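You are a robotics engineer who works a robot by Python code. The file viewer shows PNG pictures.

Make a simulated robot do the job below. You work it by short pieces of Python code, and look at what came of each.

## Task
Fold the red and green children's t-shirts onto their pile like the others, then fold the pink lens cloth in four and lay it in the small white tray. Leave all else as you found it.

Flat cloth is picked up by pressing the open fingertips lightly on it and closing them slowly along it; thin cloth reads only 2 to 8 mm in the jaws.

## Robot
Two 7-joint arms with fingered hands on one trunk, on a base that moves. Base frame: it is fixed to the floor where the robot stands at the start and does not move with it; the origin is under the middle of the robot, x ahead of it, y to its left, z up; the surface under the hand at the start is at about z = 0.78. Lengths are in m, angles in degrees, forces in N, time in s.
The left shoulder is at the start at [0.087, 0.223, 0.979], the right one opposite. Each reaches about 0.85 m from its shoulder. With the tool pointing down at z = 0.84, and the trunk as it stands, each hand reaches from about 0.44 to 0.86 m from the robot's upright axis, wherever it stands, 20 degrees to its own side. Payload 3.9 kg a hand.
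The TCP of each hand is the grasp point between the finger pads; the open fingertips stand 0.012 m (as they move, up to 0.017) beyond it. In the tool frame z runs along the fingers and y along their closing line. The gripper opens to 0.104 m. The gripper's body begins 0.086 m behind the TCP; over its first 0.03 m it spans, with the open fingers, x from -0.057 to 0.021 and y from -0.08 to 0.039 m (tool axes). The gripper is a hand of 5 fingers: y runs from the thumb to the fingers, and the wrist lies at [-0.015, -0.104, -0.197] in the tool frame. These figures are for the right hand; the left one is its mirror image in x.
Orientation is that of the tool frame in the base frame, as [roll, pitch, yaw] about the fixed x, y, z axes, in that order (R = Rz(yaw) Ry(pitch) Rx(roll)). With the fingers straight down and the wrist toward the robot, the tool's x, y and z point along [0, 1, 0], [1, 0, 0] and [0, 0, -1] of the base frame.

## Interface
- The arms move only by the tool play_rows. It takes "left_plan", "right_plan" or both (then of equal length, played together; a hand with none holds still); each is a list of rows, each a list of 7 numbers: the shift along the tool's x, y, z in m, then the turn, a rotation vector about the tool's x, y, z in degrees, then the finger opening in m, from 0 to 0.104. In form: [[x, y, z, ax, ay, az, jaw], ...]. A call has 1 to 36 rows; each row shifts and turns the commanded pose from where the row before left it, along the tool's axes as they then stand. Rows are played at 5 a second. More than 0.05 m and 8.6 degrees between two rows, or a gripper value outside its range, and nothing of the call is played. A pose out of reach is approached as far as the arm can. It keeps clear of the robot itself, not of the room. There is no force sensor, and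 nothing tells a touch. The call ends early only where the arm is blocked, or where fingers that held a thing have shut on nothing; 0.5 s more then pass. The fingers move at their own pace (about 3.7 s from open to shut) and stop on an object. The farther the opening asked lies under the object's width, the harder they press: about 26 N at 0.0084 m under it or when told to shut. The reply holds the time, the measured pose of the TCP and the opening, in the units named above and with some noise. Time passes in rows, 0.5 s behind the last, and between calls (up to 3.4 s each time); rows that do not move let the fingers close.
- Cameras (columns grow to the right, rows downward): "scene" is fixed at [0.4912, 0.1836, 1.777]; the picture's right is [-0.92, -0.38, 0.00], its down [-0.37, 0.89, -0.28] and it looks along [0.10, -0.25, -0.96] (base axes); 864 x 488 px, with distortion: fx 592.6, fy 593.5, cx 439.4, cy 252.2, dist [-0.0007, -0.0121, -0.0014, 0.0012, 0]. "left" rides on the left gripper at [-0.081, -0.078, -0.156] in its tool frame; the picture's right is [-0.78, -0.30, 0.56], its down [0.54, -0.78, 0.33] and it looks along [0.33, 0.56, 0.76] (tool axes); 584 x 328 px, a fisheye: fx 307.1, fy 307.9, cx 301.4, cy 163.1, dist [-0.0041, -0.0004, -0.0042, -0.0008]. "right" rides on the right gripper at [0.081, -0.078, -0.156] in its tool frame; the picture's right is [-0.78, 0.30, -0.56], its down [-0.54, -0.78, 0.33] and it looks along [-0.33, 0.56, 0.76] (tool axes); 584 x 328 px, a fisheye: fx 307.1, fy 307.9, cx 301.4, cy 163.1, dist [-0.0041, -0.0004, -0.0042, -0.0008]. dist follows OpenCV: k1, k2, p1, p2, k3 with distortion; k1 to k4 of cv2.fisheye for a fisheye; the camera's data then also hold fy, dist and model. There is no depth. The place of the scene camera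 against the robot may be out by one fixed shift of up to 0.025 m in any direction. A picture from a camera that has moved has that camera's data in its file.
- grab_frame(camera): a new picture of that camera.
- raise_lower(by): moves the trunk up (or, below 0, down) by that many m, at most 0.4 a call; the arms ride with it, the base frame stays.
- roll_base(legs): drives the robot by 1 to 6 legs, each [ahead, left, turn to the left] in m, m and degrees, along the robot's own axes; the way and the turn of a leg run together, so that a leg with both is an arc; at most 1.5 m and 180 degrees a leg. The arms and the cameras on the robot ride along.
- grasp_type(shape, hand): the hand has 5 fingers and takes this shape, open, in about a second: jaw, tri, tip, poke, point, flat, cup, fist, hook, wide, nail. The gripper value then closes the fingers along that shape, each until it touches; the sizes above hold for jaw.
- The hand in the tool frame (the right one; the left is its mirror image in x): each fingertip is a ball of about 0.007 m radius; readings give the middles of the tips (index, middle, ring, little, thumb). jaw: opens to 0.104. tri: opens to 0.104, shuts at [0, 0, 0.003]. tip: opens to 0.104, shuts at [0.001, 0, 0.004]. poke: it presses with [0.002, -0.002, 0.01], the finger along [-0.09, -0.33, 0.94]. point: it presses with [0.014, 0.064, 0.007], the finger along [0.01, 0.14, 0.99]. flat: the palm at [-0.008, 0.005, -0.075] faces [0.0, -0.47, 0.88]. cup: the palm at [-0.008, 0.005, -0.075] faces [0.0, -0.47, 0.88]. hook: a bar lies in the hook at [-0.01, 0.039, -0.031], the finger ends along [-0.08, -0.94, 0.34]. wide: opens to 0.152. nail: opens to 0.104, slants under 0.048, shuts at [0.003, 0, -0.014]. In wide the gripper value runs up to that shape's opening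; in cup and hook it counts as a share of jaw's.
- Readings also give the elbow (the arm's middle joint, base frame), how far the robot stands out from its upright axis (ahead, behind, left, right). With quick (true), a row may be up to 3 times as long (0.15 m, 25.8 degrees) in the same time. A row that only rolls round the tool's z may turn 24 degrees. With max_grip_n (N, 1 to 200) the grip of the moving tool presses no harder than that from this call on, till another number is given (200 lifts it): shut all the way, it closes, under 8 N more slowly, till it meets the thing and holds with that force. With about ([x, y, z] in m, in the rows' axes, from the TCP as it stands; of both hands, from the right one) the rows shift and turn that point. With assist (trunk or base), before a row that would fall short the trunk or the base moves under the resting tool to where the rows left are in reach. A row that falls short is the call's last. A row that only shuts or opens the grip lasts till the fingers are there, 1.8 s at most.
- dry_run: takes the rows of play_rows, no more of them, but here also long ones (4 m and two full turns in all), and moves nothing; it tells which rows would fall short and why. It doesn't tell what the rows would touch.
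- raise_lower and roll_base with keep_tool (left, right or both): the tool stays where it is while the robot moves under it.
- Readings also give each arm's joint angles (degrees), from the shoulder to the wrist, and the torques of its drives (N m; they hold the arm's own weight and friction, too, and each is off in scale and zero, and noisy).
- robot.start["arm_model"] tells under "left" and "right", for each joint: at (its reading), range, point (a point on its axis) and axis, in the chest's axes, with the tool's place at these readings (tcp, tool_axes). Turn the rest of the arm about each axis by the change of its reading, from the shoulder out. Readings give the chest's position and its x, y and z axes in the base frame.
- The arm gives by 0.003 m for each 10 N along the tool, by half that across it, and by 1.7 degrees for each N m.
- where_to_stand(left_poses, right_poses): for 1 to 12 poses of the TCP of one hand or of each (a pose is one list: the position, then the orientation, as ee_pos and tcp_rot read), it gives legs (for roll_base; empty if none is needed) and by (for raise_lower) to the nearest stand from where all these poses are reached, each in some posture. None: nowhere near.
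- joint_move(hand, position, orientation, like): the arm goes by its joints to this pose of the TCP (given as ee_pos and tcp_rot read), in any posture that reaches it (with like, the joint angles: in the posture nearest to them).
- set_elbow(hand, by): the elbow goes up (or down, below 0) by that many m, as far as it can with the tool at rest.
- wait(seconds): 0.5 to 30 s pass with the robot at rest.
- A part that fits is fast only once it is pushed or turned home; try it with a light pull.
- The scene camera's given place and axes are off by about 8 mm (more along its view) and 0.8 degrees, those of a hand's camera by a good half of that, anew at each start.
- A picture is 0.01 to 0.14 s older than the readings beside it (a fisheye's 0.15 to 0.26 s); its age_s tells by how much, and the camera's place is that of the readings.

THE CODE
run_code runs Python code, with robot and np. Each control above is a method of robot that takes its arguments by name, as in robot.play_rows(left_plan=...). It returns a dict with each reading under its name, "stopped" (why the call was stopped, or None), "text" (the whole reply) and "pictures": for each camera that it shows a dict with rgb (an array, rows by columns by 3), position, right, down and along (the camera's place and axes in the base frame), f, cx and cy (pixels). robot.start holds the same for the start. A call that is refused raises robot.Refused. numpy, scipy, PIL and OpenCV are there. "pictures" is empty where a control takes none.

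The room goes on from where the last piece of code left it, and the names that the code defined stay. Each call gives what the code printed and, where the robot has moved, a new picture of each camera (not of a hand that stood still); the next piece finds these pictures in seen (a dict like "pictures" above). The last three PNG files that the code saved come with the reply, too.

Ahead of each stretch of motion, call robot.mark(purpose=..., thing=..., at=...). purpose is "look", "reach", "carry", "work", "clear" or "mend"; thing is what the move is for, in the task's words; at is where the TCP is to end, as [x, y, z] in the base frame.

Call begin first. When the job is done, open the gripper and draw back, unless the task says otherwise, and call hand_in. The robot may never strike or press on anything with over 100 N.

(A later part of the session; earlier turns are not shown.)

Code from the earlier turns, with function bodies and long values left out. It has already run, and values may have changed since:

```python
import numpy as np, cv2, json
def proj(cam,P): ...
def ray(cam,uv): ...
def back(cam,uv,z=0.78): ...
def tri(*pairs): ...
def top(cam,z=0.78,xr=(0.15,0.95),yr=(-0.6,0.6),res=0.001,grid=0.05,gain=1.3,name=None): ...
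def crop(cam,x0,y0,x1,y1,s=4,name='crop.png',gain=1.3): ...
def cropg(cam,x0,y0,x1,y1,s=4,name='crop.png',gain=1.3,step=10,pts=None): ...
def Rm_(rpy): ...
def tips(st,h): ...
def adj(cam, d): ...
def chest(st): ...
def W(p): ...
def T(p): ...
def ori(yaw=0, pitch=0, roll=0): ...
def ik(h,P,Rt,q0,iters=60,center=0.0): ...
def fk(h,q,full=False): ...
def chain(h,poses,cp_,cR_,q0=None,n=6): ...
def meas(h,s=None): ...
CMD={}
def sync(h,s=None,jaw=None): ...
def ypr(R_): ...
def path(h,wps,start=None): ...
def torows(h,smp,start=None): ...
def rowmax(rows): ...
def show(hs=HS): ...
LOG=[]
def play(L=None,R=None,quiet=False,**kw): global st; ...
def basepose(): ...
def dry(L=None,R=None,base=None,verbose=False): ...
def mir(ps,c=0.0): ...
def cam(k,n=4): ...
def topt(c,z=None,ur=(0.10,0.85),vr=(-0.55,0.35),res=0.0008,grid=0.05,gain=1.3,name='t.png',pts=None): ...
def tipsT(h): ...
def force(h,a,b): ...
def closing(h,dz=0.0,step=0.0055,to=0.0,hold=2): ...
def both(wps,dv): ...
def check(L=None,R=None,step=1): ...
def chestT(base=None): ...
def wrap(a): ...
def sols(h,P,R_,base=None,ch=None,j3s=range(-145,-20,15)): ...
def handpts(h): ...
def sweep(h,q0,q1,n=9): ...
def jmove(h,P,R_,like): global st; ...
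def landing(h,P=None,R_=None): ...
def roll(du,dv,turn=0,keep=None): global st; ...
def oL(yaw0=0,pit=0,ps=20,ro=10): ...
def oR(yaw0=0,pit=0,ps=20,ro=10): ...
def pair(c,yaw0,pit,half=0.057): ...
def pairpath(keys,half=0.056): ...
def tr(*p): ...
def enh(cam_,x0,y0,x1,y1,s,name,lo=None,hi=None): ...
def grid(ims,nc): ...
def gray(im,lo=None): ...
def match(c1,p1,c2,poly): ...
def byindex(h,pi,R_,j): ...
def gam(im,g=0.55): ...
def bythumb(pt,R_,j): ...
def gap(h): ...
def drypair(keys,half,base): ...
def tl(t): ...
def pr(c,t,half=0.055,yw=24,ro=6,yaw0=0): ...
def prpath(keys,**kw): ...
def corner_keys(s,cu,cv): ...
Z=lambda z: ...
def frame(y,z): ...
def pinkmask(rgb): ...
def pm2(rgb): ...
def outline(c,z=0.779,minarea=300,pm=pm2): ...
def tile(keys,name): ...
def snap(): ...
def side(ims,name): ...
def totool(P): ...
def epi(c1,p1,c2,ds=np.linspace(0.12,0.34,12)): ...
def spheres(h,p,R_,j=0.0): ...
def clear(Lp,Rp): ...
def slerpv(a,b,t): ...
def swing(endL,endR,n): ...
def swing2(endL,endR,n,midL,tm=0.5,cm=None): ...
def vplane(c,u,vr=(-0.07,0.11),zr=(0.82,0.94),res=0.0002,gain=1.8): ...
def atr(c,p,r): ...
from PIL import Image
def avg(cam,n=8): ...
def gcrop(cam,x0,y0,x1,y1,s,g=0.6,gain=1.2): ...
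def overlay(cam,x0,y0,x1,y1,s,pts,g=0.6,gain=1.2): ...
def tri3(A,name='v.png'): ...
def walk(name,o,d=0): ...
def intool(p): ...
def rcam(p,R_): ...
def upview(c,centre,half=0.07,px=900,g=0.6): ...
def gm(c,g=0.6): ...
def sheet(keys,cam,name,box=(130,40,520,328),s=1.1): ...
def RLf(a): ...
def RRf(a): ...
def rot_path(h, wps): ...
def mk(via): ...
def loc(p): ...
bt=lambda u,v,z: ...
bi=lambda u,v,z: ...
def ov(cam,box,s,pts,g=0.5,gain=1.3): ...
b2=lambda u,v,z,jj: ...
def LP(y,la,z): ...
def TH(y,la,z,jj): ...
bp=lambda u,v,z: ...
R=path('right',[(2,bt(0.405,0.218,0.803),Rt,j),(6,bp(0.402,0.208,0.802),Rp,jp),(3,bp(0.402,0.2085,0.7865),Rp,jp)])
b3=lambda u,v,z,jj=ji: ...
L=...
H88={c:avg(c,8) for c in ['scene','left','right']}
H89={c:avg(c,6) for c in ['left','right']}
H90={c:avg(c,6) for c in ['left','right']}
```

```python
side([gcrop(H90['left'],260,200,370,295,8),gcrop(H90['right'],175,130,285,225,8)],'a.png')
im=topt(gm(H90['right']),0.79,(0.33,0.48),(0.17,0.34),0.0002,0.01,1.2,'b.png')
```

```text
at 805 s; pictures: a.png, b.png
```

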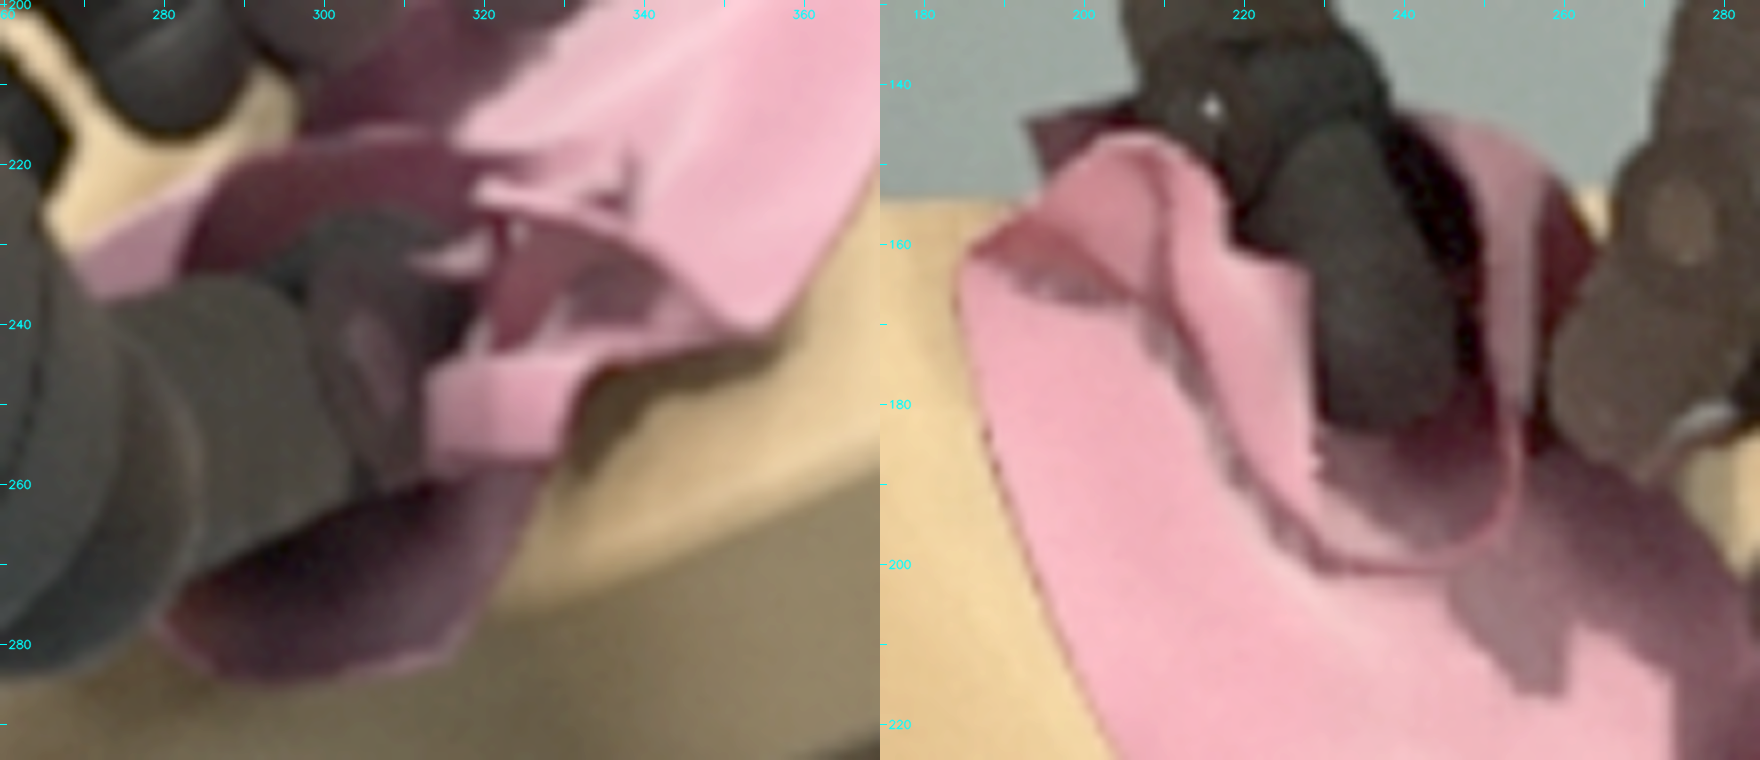

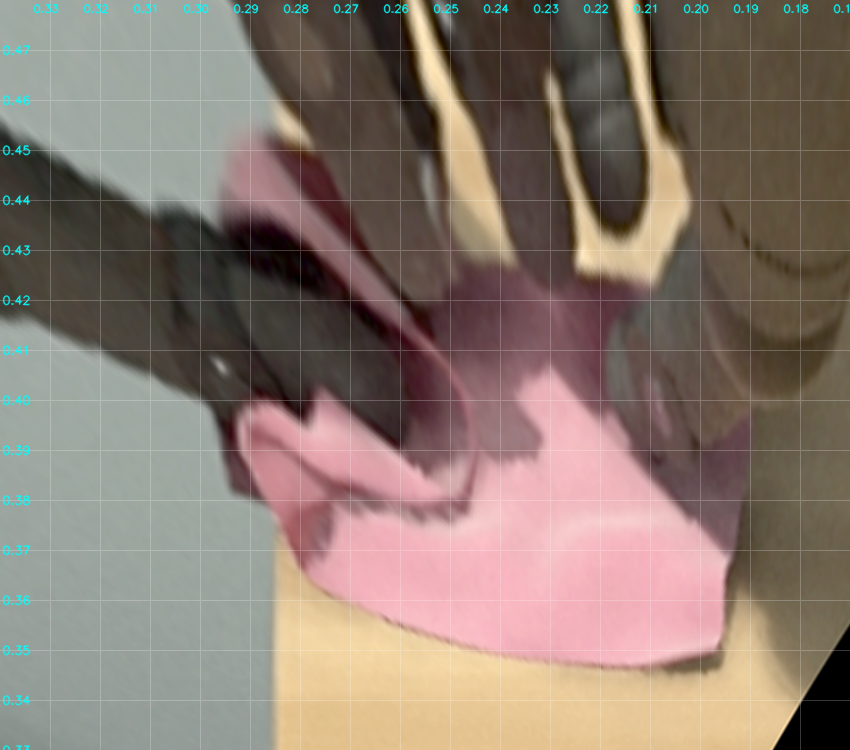

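```python
tr((H90['left'],(316,281)),(H90['right'],(193,145)))
L=path('left',[(3,b3(0.405,0.269,0.803),None,None),(7,b3(0.405,0.262,0.812),None,None)])
R=path('right',[(3,bp(0.402,0.2085,0.7878),None,None),(7,bp(0.402,0.1835,0.7878),None,None)])
print(clear(L,R)); print(check(L,R))
```

```text
[0.395  0.3027 0.7825] [[2.2, 0.9], [1.5, -1.0]]
[(9, 47), (7, 49), (6, 51), (7, 53), (10, 56), (13, 60), (16, 63), (20, 67), (22, 70), (24, 71)]
dry: every row is in reach
True
at 805 s; pictures: scene
```

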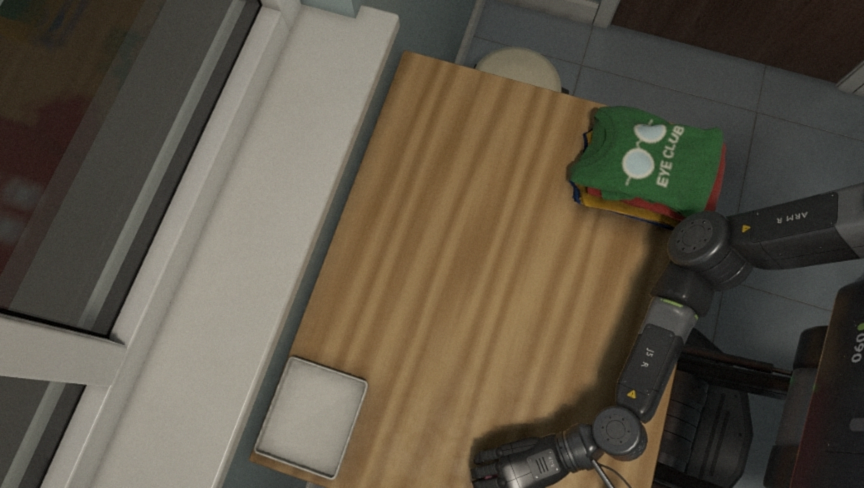

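```python
robot.mark(purpose='mend',thing='pink lens cloth',at=W(R[-1][0]).tolist())
st=robot.set_elbow(hand='right',by=0.08); show(['right'])
ok=play(L,R)
H91={c:avg(c,6) for c in ['left','right']}
side([gcrop(H91['left'],240,130,440,320,4),gcrop(H91['right'],160,100,360,310,4)],'a.png')
im=topt(gm(H91['right']),0.786,(0.33,0.48),(0.15,0.32),0.0002,0.01,1.2,'b.png')
```

```text
right pos [0.4089 0.2148 0.7992] ypr [38.  33.4 -0.2] err mm [0.6 1.3 3.9] open 0.0094 q [  57  -10 -113   80  -21  -56  100] elbow [ 0.28 -0.2   1.02]
t 806.4 stopped None chest [-0.0032, -0.0253, 1.2015]
left pos [0.4056 0.253  0.8242] ypr [-84.1  44.2  -0.1] err mm [-0.4  0.  -2. ] open 0.0154 q [   9   56  -24   71  145  -80 -111] elbow [0.12 0.46 1.02]
right pos [0.4085 0.1907 0.7999] ypr [37.6 33.6 -0.1] err mm [0.2 2.3 3.3] open 0.0073 q [ 45  -2 -98  85 -28 -51  84] elbow [ 0.24 -0.24  0.96]
t 808.9 stopped None chest [-0.0027, -0.0245, 1.2011]
at 809 s; pictures: scene, right, left, a.png, b.png
```

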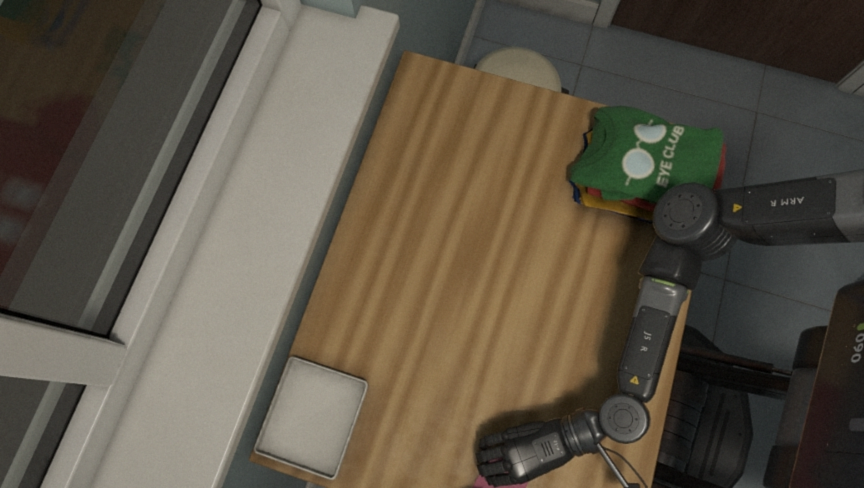

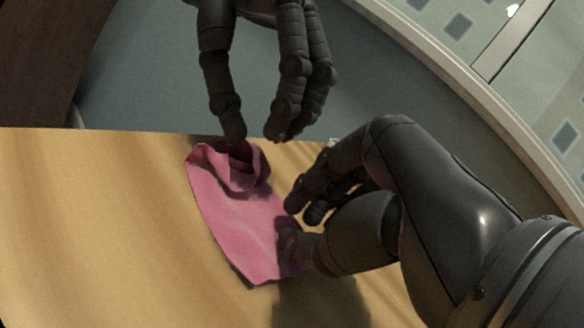

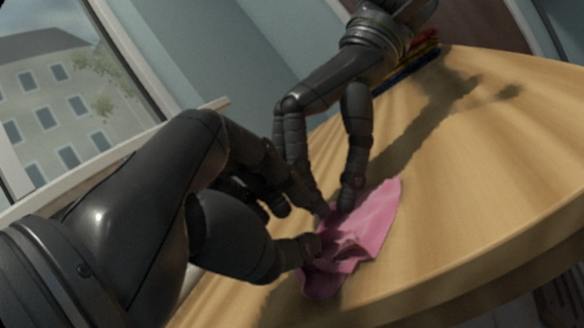

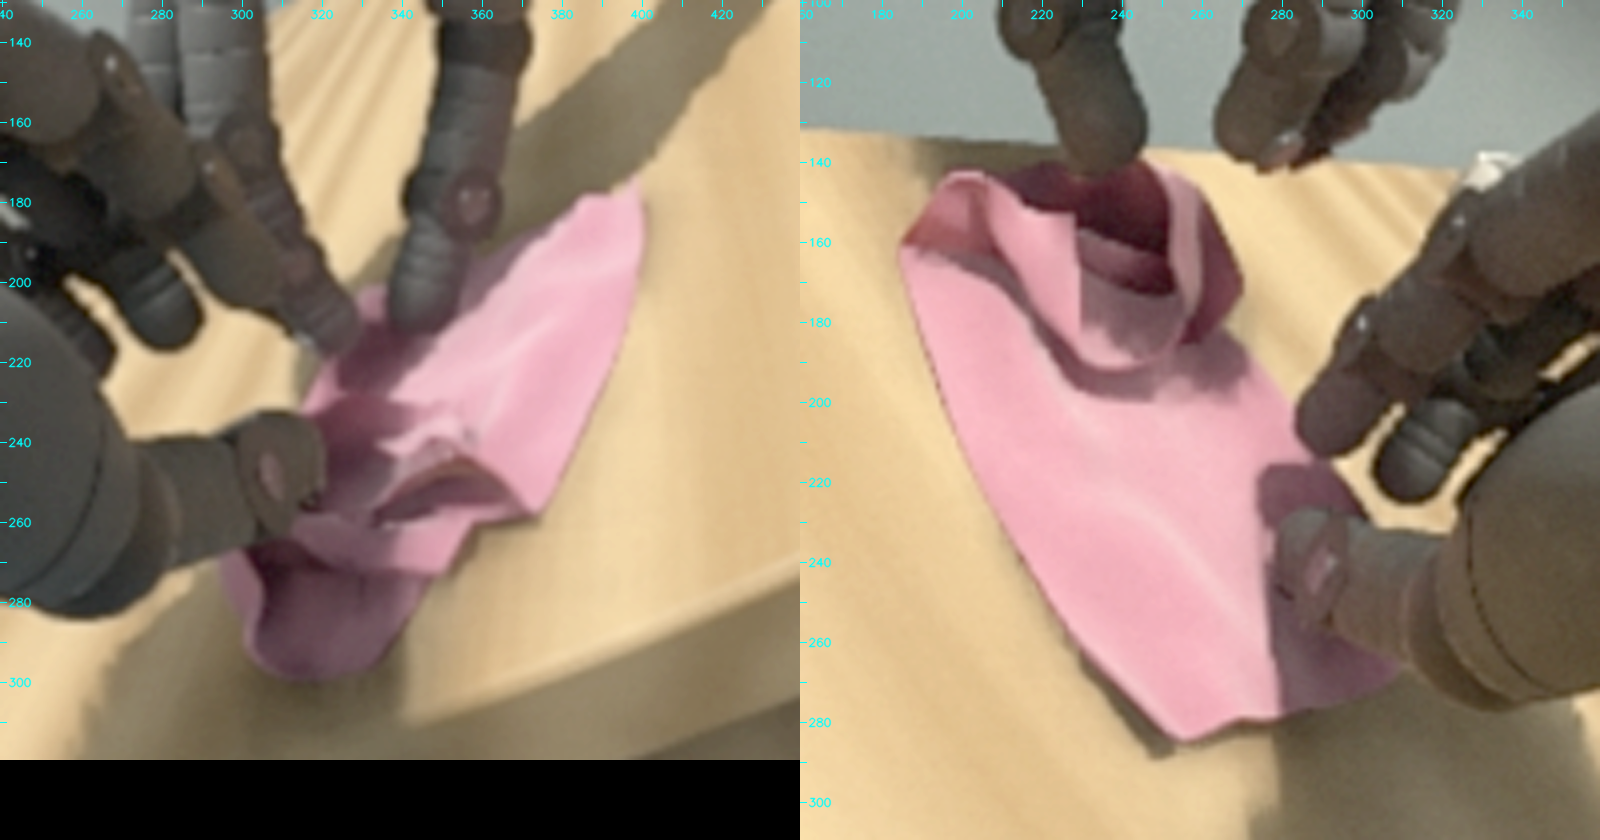

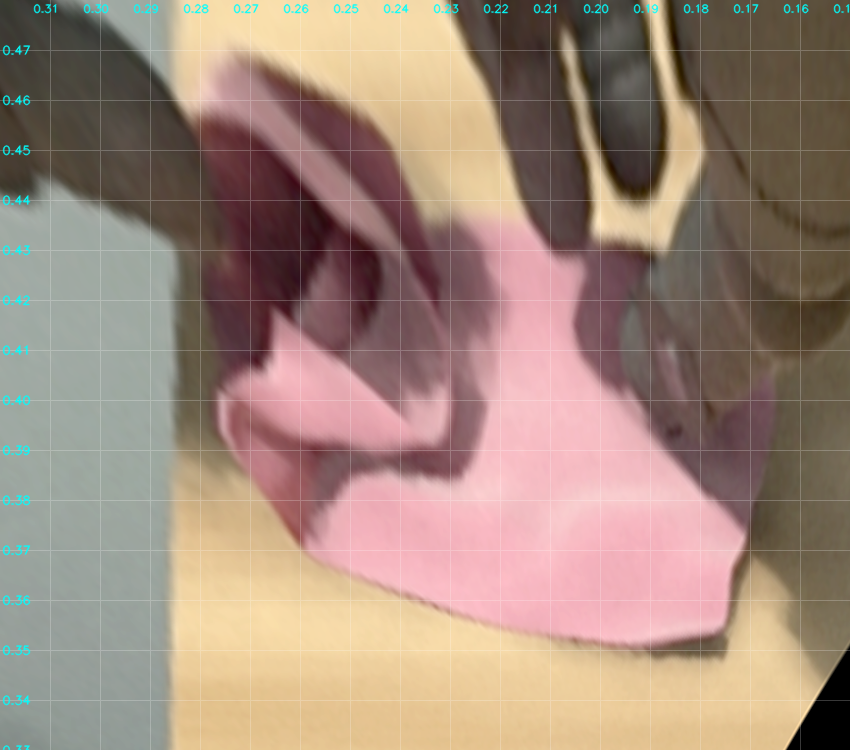

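```python
side([gcrop(H91['left'],280,215,390,310,8,0.5,1.3),gcrop(H91['right'],175,125,285,220,8,0.5,1.3)],'a.png')
im=topt(gm(H91['left'],0.5),0.783,(0.33,0.48),(0.15,0.32),0.0002,0.01,1.3,'b.png')
```

```text
at 809 s; pictures: a.png, b.png
```

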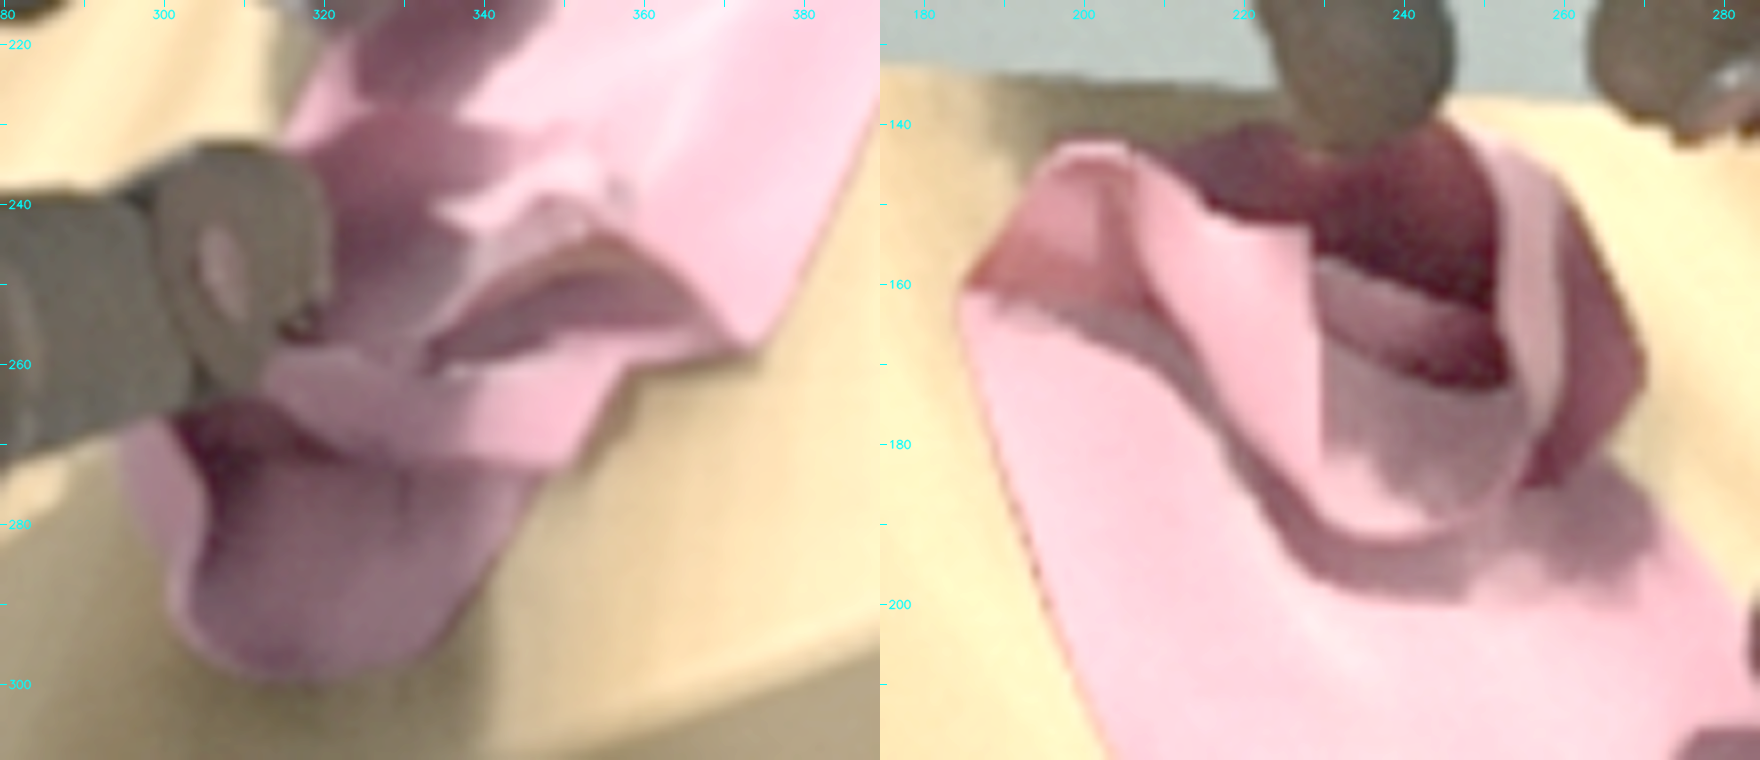

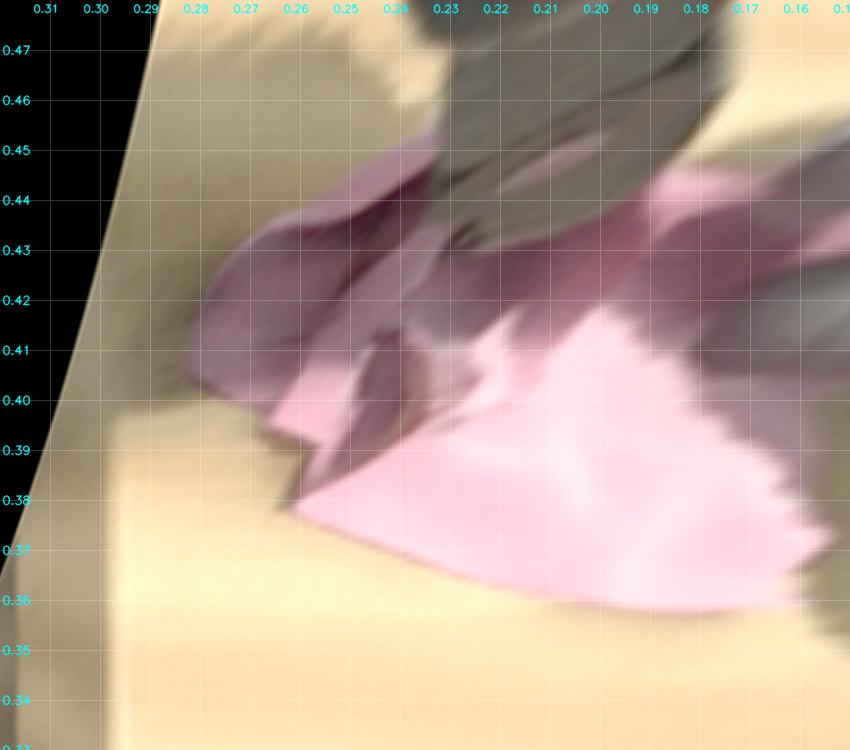

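```python
L=path('left',[(4,b3(0.413,0.2735,0.799),None,None),(3,b3(0.413,0.2705,0.7845),None,None),(1,None,None,None),(8,b3(0.411,0.2915,0.7845),None,None)])
R=path('right',[(3,bp(0.402,0.1835,0.7862),None,None)])
print(clear(L,R)); 
robot.mark(purpose='mend',thing='pink lens cloth',at=W(L[-1][0]).tolist())
ok=play(L,R)
H92={c:avg(c,6) for c in ['left','right']}
side([gcrop(H92['left'],240,130,440,320,4),gcrop(H92['right'],160,100,360,310,4)],'a.png')
im=topt(gm(H92['right']),0.786,(0.33,0.48),(0.15,0.32),0.0002,0.01,1.2,'b.png')
print(tipsT('left').round(4))
```

```text
[(26, 72), (28, 75), (31, 77), (34, 78), (34, 77), (34, 74), (33, 73), (33, 73), (35, 75), (37, 77), (40, 80), (44, 84), (47, 87), (50, 90), (53, 93), (54, 94)]
left pos [0.412  0.2812 0.8002] ypr [-84.2  44.5   0. ] err mm [ 0.  -1.3  1.5] open 0.0164 q [  14   52  -25   58  142  -88 -115] elbow [0.14 0.44 1.  ]
right pos [0.4087 0.19   0.7993] ypr [37.6 33.7 -0.2] err mm [0.4 1.6 4.3] open 0.009 q [ 40  -2 -93  84 -29 -48  79] elbow [ 0.22 -0.24  0.95]
t 812.6 stopped None chest [-0.0033, -0.0259, 1.2015]
[[0.4066 0.2668 0.8079]
 [0.4243 0.2684 0.8075]
 [0.4407 0.2724 0.8115]
 [0.4542 0.2821 0.8204]
 [0.4106 0.2898 0.7887]]
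at 813 s; pictures: scene, left, a.png, b.png
```

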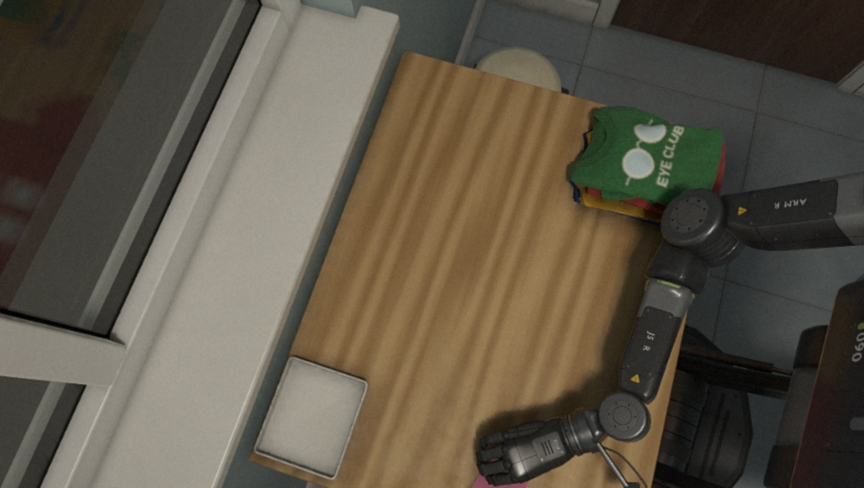

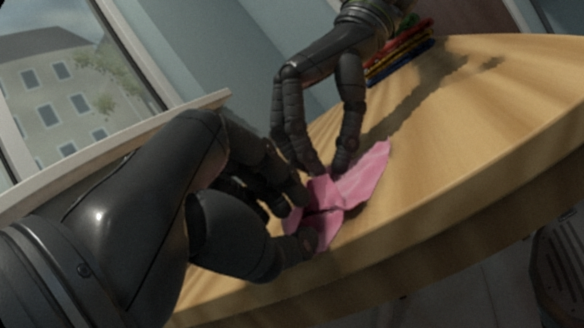

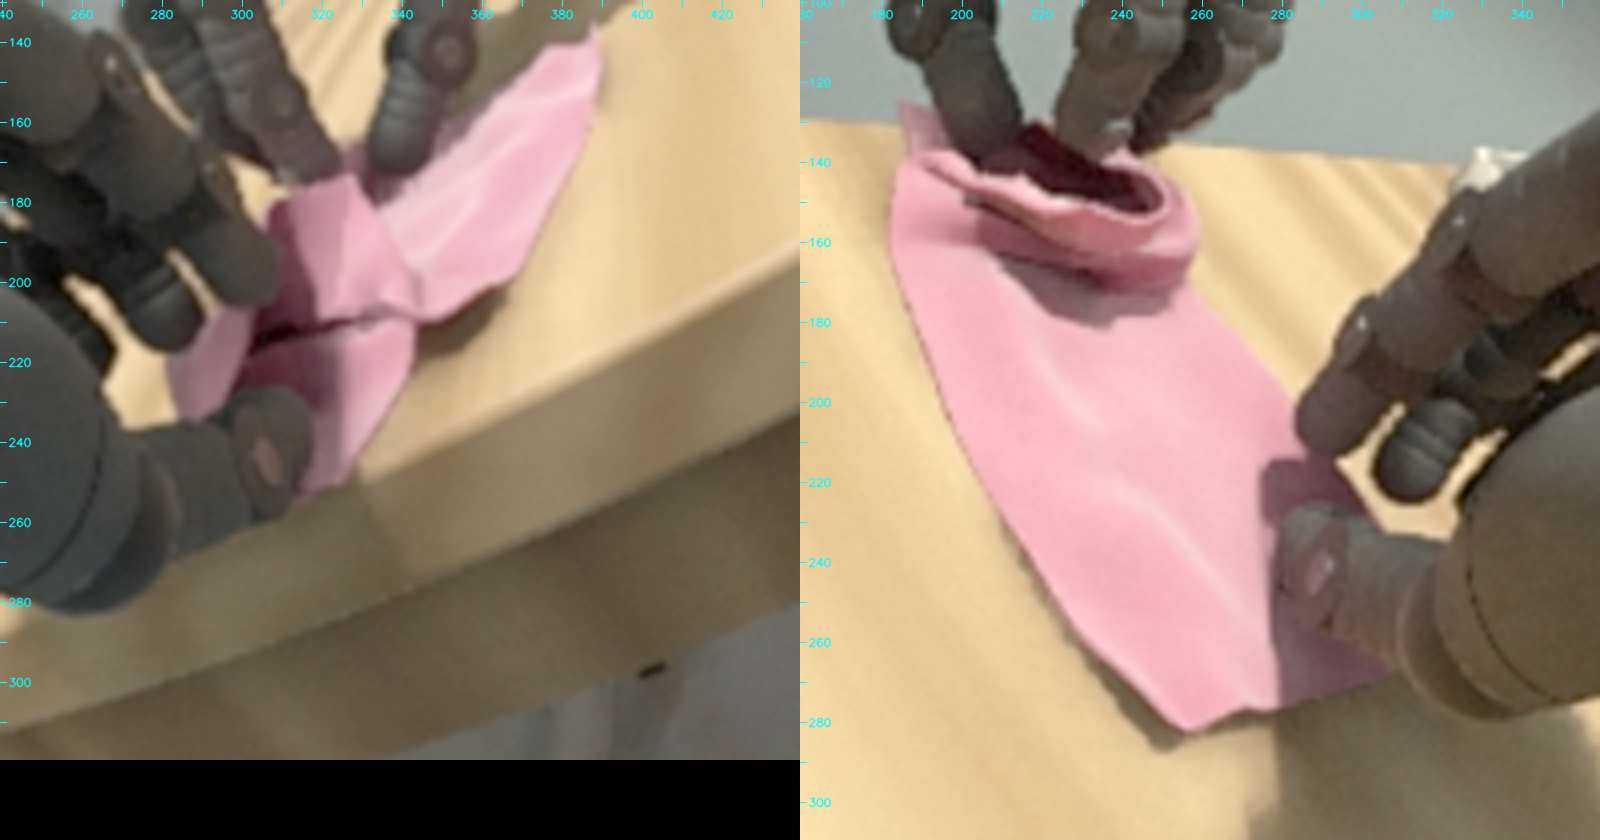

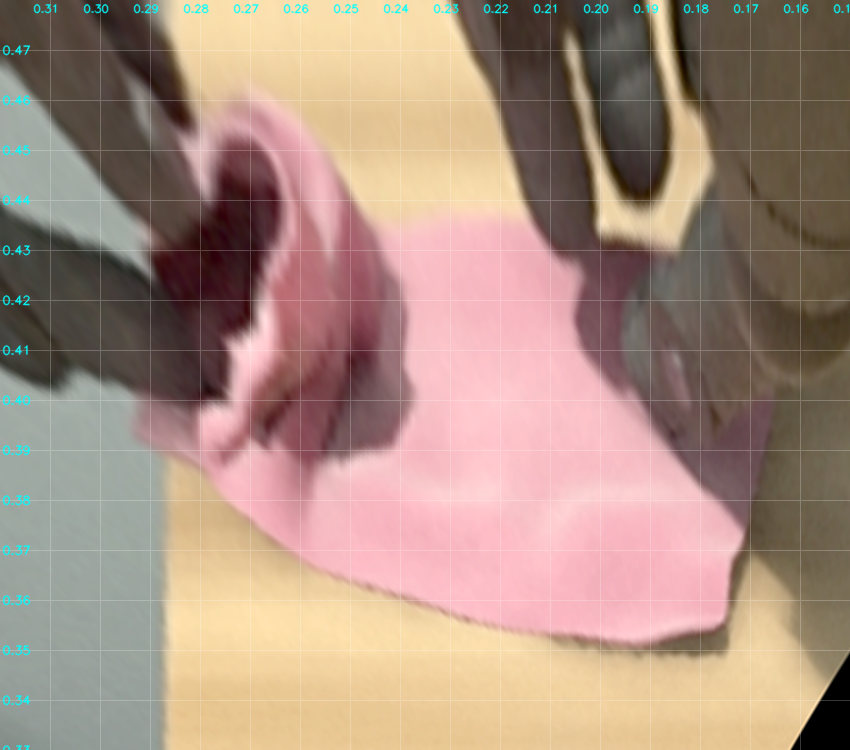

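```python
side([gcrop(H92['left'],275,165,385,260,8,0.5,1.3),gcrop(H92['right'],170,110,280,205,8,0.5,1.3)],'a.png')
im=topt(gm(H92['left'],0.5),0.783,(0.33,0.48),(0.15,0.32),0.0002,0.01,1.3,'b.png')
tr((H92['left'],(325,251)),(H92['right'],(184,125)))
tr((H92['left'],(388,135)),(H92['right'],(256,283)))
```

```text
[0.4012 0.2998 0.7822] [[2.5, 1.1], [1.8, -1.1]]
[0.3549 0.1747 0.7889] [[2.0, 0.6], [3.2, -2.1]]
at 813 s; pictures: a.png, b.png
```

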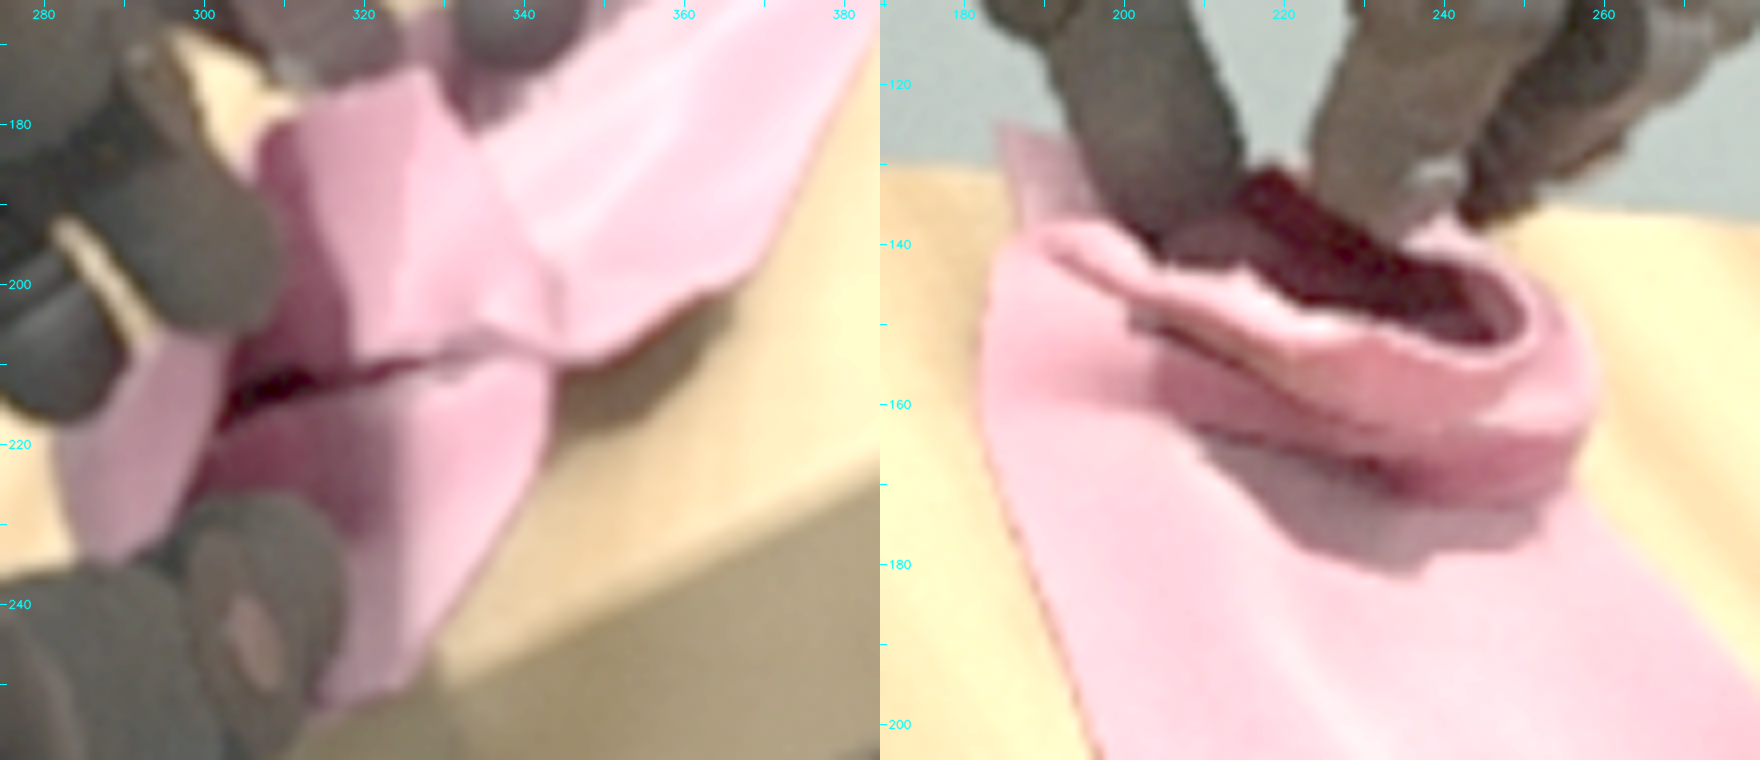

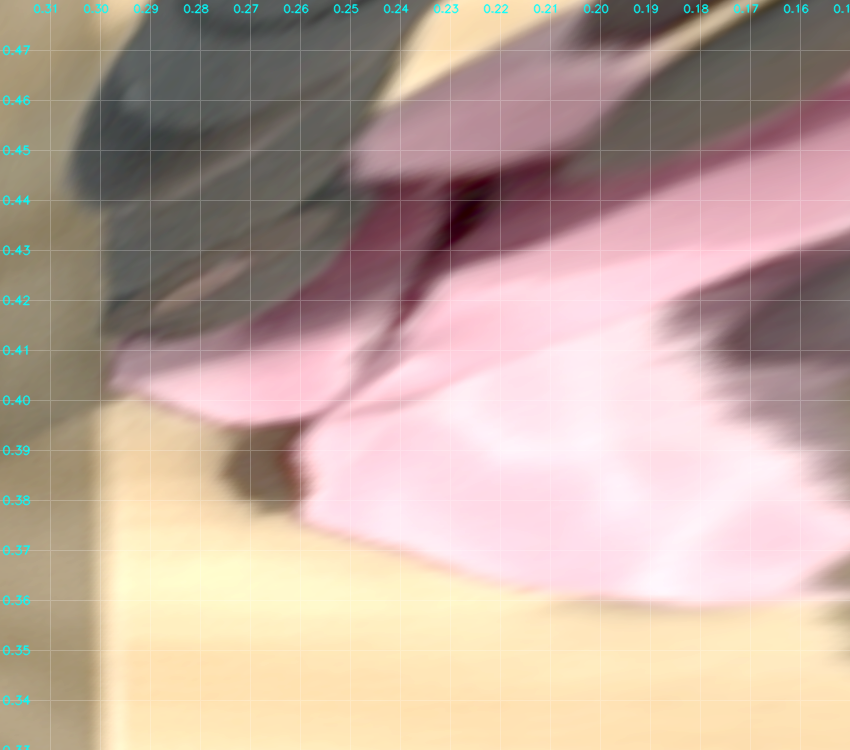

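```python
j8=0.008
L=path('left',[(3,b3(0.411,0.296,0.806),None,None),(2,b3(0.409,0.285,0.827,0.012),None,0.012),(4,b3(0.405,0.246,0.824,j8),None,j8),(4,b3(0.405,0.241,0.799,j8),None,j8),(3,b3(0.405,0.252,0.7885,j8),None,j8),(11,b3(0.401,0.292,0.7872,j8),None,j8)])
print(clear(L,[CMD['right']])); print(check(L,None))
```

```text
[(54, 96), (55, 99), (56, 102), (54, 102), (49, 100), (41, 91), (31, 81), (22, 72), (16, 65), (13, 61), (10, 56), (9, 52), (11, 49), (15, 50), (19, 54), (22, 58), (26, 62), (30, 66), (34, 70), (38, 75), (43, 79), (47, 83), (51, 87), (55, 91), (58, 94), (60, 96), (61, 98)]
dry: every row is in reach
True
at 813 s; pictures: scene
```

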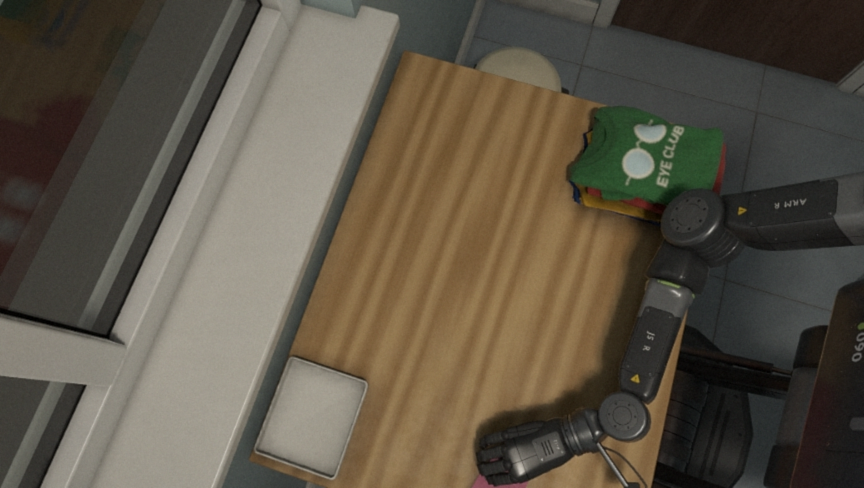

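```python
a=tr((H92['left'],(328,173)),(H92['right'],(223,152)))
b=tr((H92['left'],(308,179)),(H92['right'],(247,153)))
c=tr((H92['left'],(346,209)),(H92['right'],(189,139)))
```

```text
[0.3898 0.2501 0.8051] [[6.7, 3.2], [6.3, -5.1]]
[0.4072 0.2456 0.8082] [[5.6, 3.1], [5.2, -4.6]]
[0.3854 0.2759 0.7894] [[2.5, 1.0], [2.1, -1.4]]
at 813 s; pictures: none, as the robot has not moved
```

```python
print(T(H92['left']['position']),T(H92['right']['position']))
for nm,pts in (('left',[(328,173),(308,179),(320,210),(345,208),(335,185),(283,220),(290,208)]),('right',[(223,151),(247,153),(215,143),(205,142),(189,139),(232,163),(225,157),(240,172),(240,138)])):
    for p in pts:
        print(nm,p,[T(back(H92[nm],np.array([p],float),z))[0][:2].round(3).tolist() for z in (0.786,0.795,0.80,0.805,0.81,0.815)])
```

```text
[0.31408127 0.43698889 0.8575    ] [0.24013689 0.16319168 0.886     ]
left (328, 173) [[0.43, 0.159], [0.416, 0.194], [0.408, 0.213], [0.4, 0.233], [0.391, 0.252], [0.383, 0.272]]
left (308, 179) [[0.464, 0.135], [0.446, 0.173], [0.435, 0.194], [0.425, 0.215], [0.414, 0.236], [0.403, 0.257]]
left (320, 210) [[0.419, 0.242], [0.406, 0.266], [0.399, 0.28], [0.391, 0.294], [0.384, 0.307], [0.377, 0.321]]
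left (345, 208) [[0.393, 0.262], [0.383, 0.284], [0.377, 0.296], [0.372, 0.309], [0.366, 0.321], [0.361, 0.333]]
left (335, 185) [[0.412, 0.206], [0.4, 0.235], [0.393, 0.251], [0.386, 0.267], [0.379, 0.284], [0.372, 0.3]]
left (283, 220) [[0.468, 0.218], [0.448, 0.246], [0.438, 0.261], [0.427, 0.277], [0.416, 0.292], [0.405, 0.307]]
left (290, 208) [[0.467, 0.197], [0.448, 0.227], [0.437, 0.244], [0.427, 0.261], [0.416, 0.278], [0.405, 0.294]]
right (223, 151) [[0.414, 0.266], [0.398, 0.257], [0.389, 0.252], [0.381, 0.247], [0.372, 0.242], [0.363, 0.236]]
right (247, 153) [[0.442, 0.264], [0.423, 0.255], [0.413, 0.25], [0.403, 0.245], [0.393, 0.24], [0.383, 0.235]]
right (215, 143) [[0.412, 0.275], [0.396, 0.265], [0.388, 0.259], [0.379, 0.254], [0.37, 0.248], [0.362, 0.242]]
right (205, 142) [[0.401, 0.276], [0.387, 0.265], [0.379, 0.26], [0.371, 0.254], [0.363, 0.249], [0.355, 0.243]]
right (189, 139) [[0.387, 0.278], [0.374, 0.268], [0.367, 0.262], [0.359, 0.256], [0.352, 0.251], [0.345, 0.245]]
right (232, 163) [[0.413, 0.254], [0.397, 0.246], [0.389, 0.241], [0.38, 0.237], [0.371, 0.232], [0.363, 0.228]]
right (225, 157) [[0.41, 0.26], [0.395, 0.251], [0.387, 0.247], [0.378, 0.242], [0.37, 0.237], [0.361, 0.232]]
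right (240, 172) [[0.414, 0.245], [0.398, 0.238], [0.389, 0.234], [0.381, 0.23], [0.372, 0.225], [0.363, 0.221]]
right (240, 138) [[0.45, 0.282], [0.431, 0.271], [0.42, 0.265], [0.41, 0.259], [0.399, 0.253], [0.389, 0.247]]
at 813 s; pictures: none, as the robot has not moved
```

```python
rows=[]
for s in LOG:
    for h in ('left','right'):
        if h+'_fingertips' in s and s.get(h+'_shape','jaw')=='jaw':
            f=np.array(s[h+'_fingertips']); rows.append([s[h+'_opening'],f[0,1],f[0,2],f[1,1],f[1,2],f[2,1],f[2,2],f[4,1],f[4,2]])
rows=np.array(rows)
for lo in np.arange(0,0.11,0.01):
    m=(rows[:,0]>=lo)&(rows[:,0]<lo+0.01)
    if m.sum(): print(m.sum(),np.median(rows[m],0).round(4))
for yaw,pit in ((-84,15),(-84,25),(-80,30),(-90,20)):
    Re=ori(yaw,pit,0)
    for vv in (0.226,0.232):
        p=byindex('left',[0.39,vv,0.793],Re,0.08)
        print(yaw,pit,vv,p.round(3),clear([[p,Re,0.08]],[CMD['right']]),clear([[p,Re,0.08]],[[bythumb([0.402,0.1835,0.7862],ori(15,33,0),0.004),ori(15,33,0),0.004]]))
```

```text
179 [ 0.0055  0.0101  0.0038  0.0086  0.003   0.0048  0.0001 -0.0029  0.0005]
56 [ 0.0164  0.015   0.0041  0.0151  0.0038  0.0146  0.     -0.0143  0.0027]
17 [ 0.0216  0.0171  0.0043  0.0175  0.0037  0.0182 -0.0001 -0.0181  0.0027]
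53 [ 0.0312  0.0219  0.0041  0.0226  0.0036  0.0226 -0.0001 -0.023   0.0028]
58 [ 0.0434  0.0292  0.004   0.0288  0.004   0.0296  0.0002 -0.0303  0.003 ]
7 [ 0.0548  0.0334  0.0039  0.0326  0.004   0.0323  0.0005 -0.0354  0.003 ]
2 [ 0.066   0.0404  0.0038  0.0403  0.0042  0.0408  0.0001 -0.0416  0.0026]
1 [ 0.071   0.0416  0.0044  0.0423  0.0041  0.0421  0.0002 -0.0427  0.0028]
1 [ 0.0884  0.0518  0.0039  0.0516  0.0042  0.0522 -0.0002 -0.0527  0.0028]
2 [ 0.0951  0.0526  0.0047  0.0557  0.0036  0.0526  0.0011 -0.0567  0.0017]
-84 15 0.226 [0.391 0.273 0.785] [(8, 87)] [(15, 90)]
-84 15 0.232 [0.391 0.279 0.785] [(14, 93)] [(21, 96)]
-84 25 0.226 [0.391 0.271 0.777] [(13, 86)] [(20, 89)]
-84 25 0.232 [0.391 0.277 0.777] [(18, 92)] [(25, 95)]
-80 30 0.226 [0.388 0.269 0.773] [(15, 86)] [(22, 89)]
-80 30 0.232 [0.388 0.275 0.773] [(21, 92)] [(28, 95)]
-90 20 0.226 [0.396 0.272 0.781] [(9, 86)] [(15, 89)]
-90 20 0.232 [0.396 0.278 0.781] [(14, 92)] [(21, 95)]
at 813 s; pictures: none, as the robot has not moved
```

```python
Re=ori(-86,24,0); je=0.08
be=lambda u,v,z,jj=je: byindex('left',[u,v,z],Re,jj)
L1=path('left',[(3,b3(0.409,0.303,0.806,0.02),None,0.02),(5,be(0.392,0.272,0.842,0.05),Re,0.05),(5,be(0.388,0.234,0.832),None,je),(4,be(0.388,0.227,0.803),None,None)])
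L2=path('left',[(3,be(0.388,0.232,0.7925),None,None),(4,be(0.388,0.250,0.7915,0.07),None,0.07),(9,be(0.388,0.288,0.7905,0.045),None,0.045)],start=L1[-1])
print(clear(L1+L2,[CMD['right']])); print(check(L1+L2,None))
for p in L1+L2: print((p[0]+p[1]@np.array([0,-(p[2]/2+0.0075),0.003])).round(3),end=' ')
```

```text
[(55, 97), (57, 102), (60, 107), (61, 111), (61, 114), (60, 118), (58, 120), (54, 122), (49, 119), (42, 113), (33, 107), (25, 100), (19, 95), (17, 91), (17, 88), (14, 87), (12, 86), (13, 87), (15, 90), (18, 92), (21, 95), (26, 98), (30, 102), (34, 105), (38, 108), (43, 112), (47, 115), (52, 119), (56, 122), (60, 125), (64, 127), (67, 129), (69, 131)]
dry: every row is in reach
True
[0.411 0.294 0.791] [0.41  0.299 0.8  ] [0.409 0.303 0.807] [0.407 0.309 0.809] [0.403 0.315 0.811] [0.399 0.321 0.813] [0.396 0.327 0.815] [0.393 0.332 0.816] [0.392 0.332 0.814] [0.39  0.329 0.81 ] [0.389 0.326 0.805] [0.388 0.323 0.8  ] [0.388 0.321 0.794] [0.388 0.319 0.787] [0.388 0.317 0.778] [0.388 0.315 0.77 ] [0.388 0.314 0.765] [0.388 0.315 0.762] [0.388 0.317 0.758] [0.388 0.319 0.755] [0.388 0.321 0.755] [0.388 0.323 0.756] [0.388 0.326 0.757] [0.388 0.328 0.758] [0.388 0.33  0.759] [0.389 0.333 0.76 ] [0.389 0.335 0.761] [0.389 0.337 0.762] [0.389 0.339 0.763] [0.389 0.341 0.764] [0.389 0.343 0.765] [0.39  0.343 0.766] [0.39  0.343 0.767]
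at 813 s; pictures: scene
```

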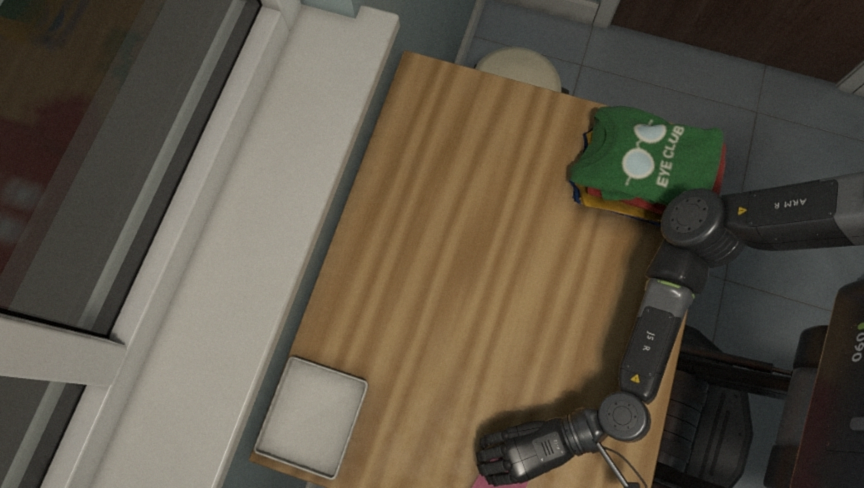

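```python
robot.mark(purpose='mend',thing='pink lens cloth',at=W(L2[-1][0]).tolist())
ok=play(L1,None)
H93={c:avg(c,4) for c in ['left','right']}
side([gcrop(H93['left'],220,100,440,320,4),gcrop(H93['right'],160,90,360,310,4)],'a.png')
print(tipsT('left').round(4))
```

```text
left pos [0.3903 0.2719 0.786 ] ypr [-85.9  24.3  -0.1] err mm [-0.2 -0.4 -1.3] open 0.0815 q [   9   63  -28   81  131  -68 -104] elbow [0.12 0.47 1.05]
t 816.5 stopped None chest [-0.0027, -0.0247, 1.201]
[[0.3871 0.2268 0.8024]
 [0.4035 0.2281 0.8021]
 [0.4213 0.2302 0.8043]
 [0.4351 0.2395 0.8153]
 [0.3886 0.315  0.763 ]]
at 816 s; pictures: scene, left, a.png
```

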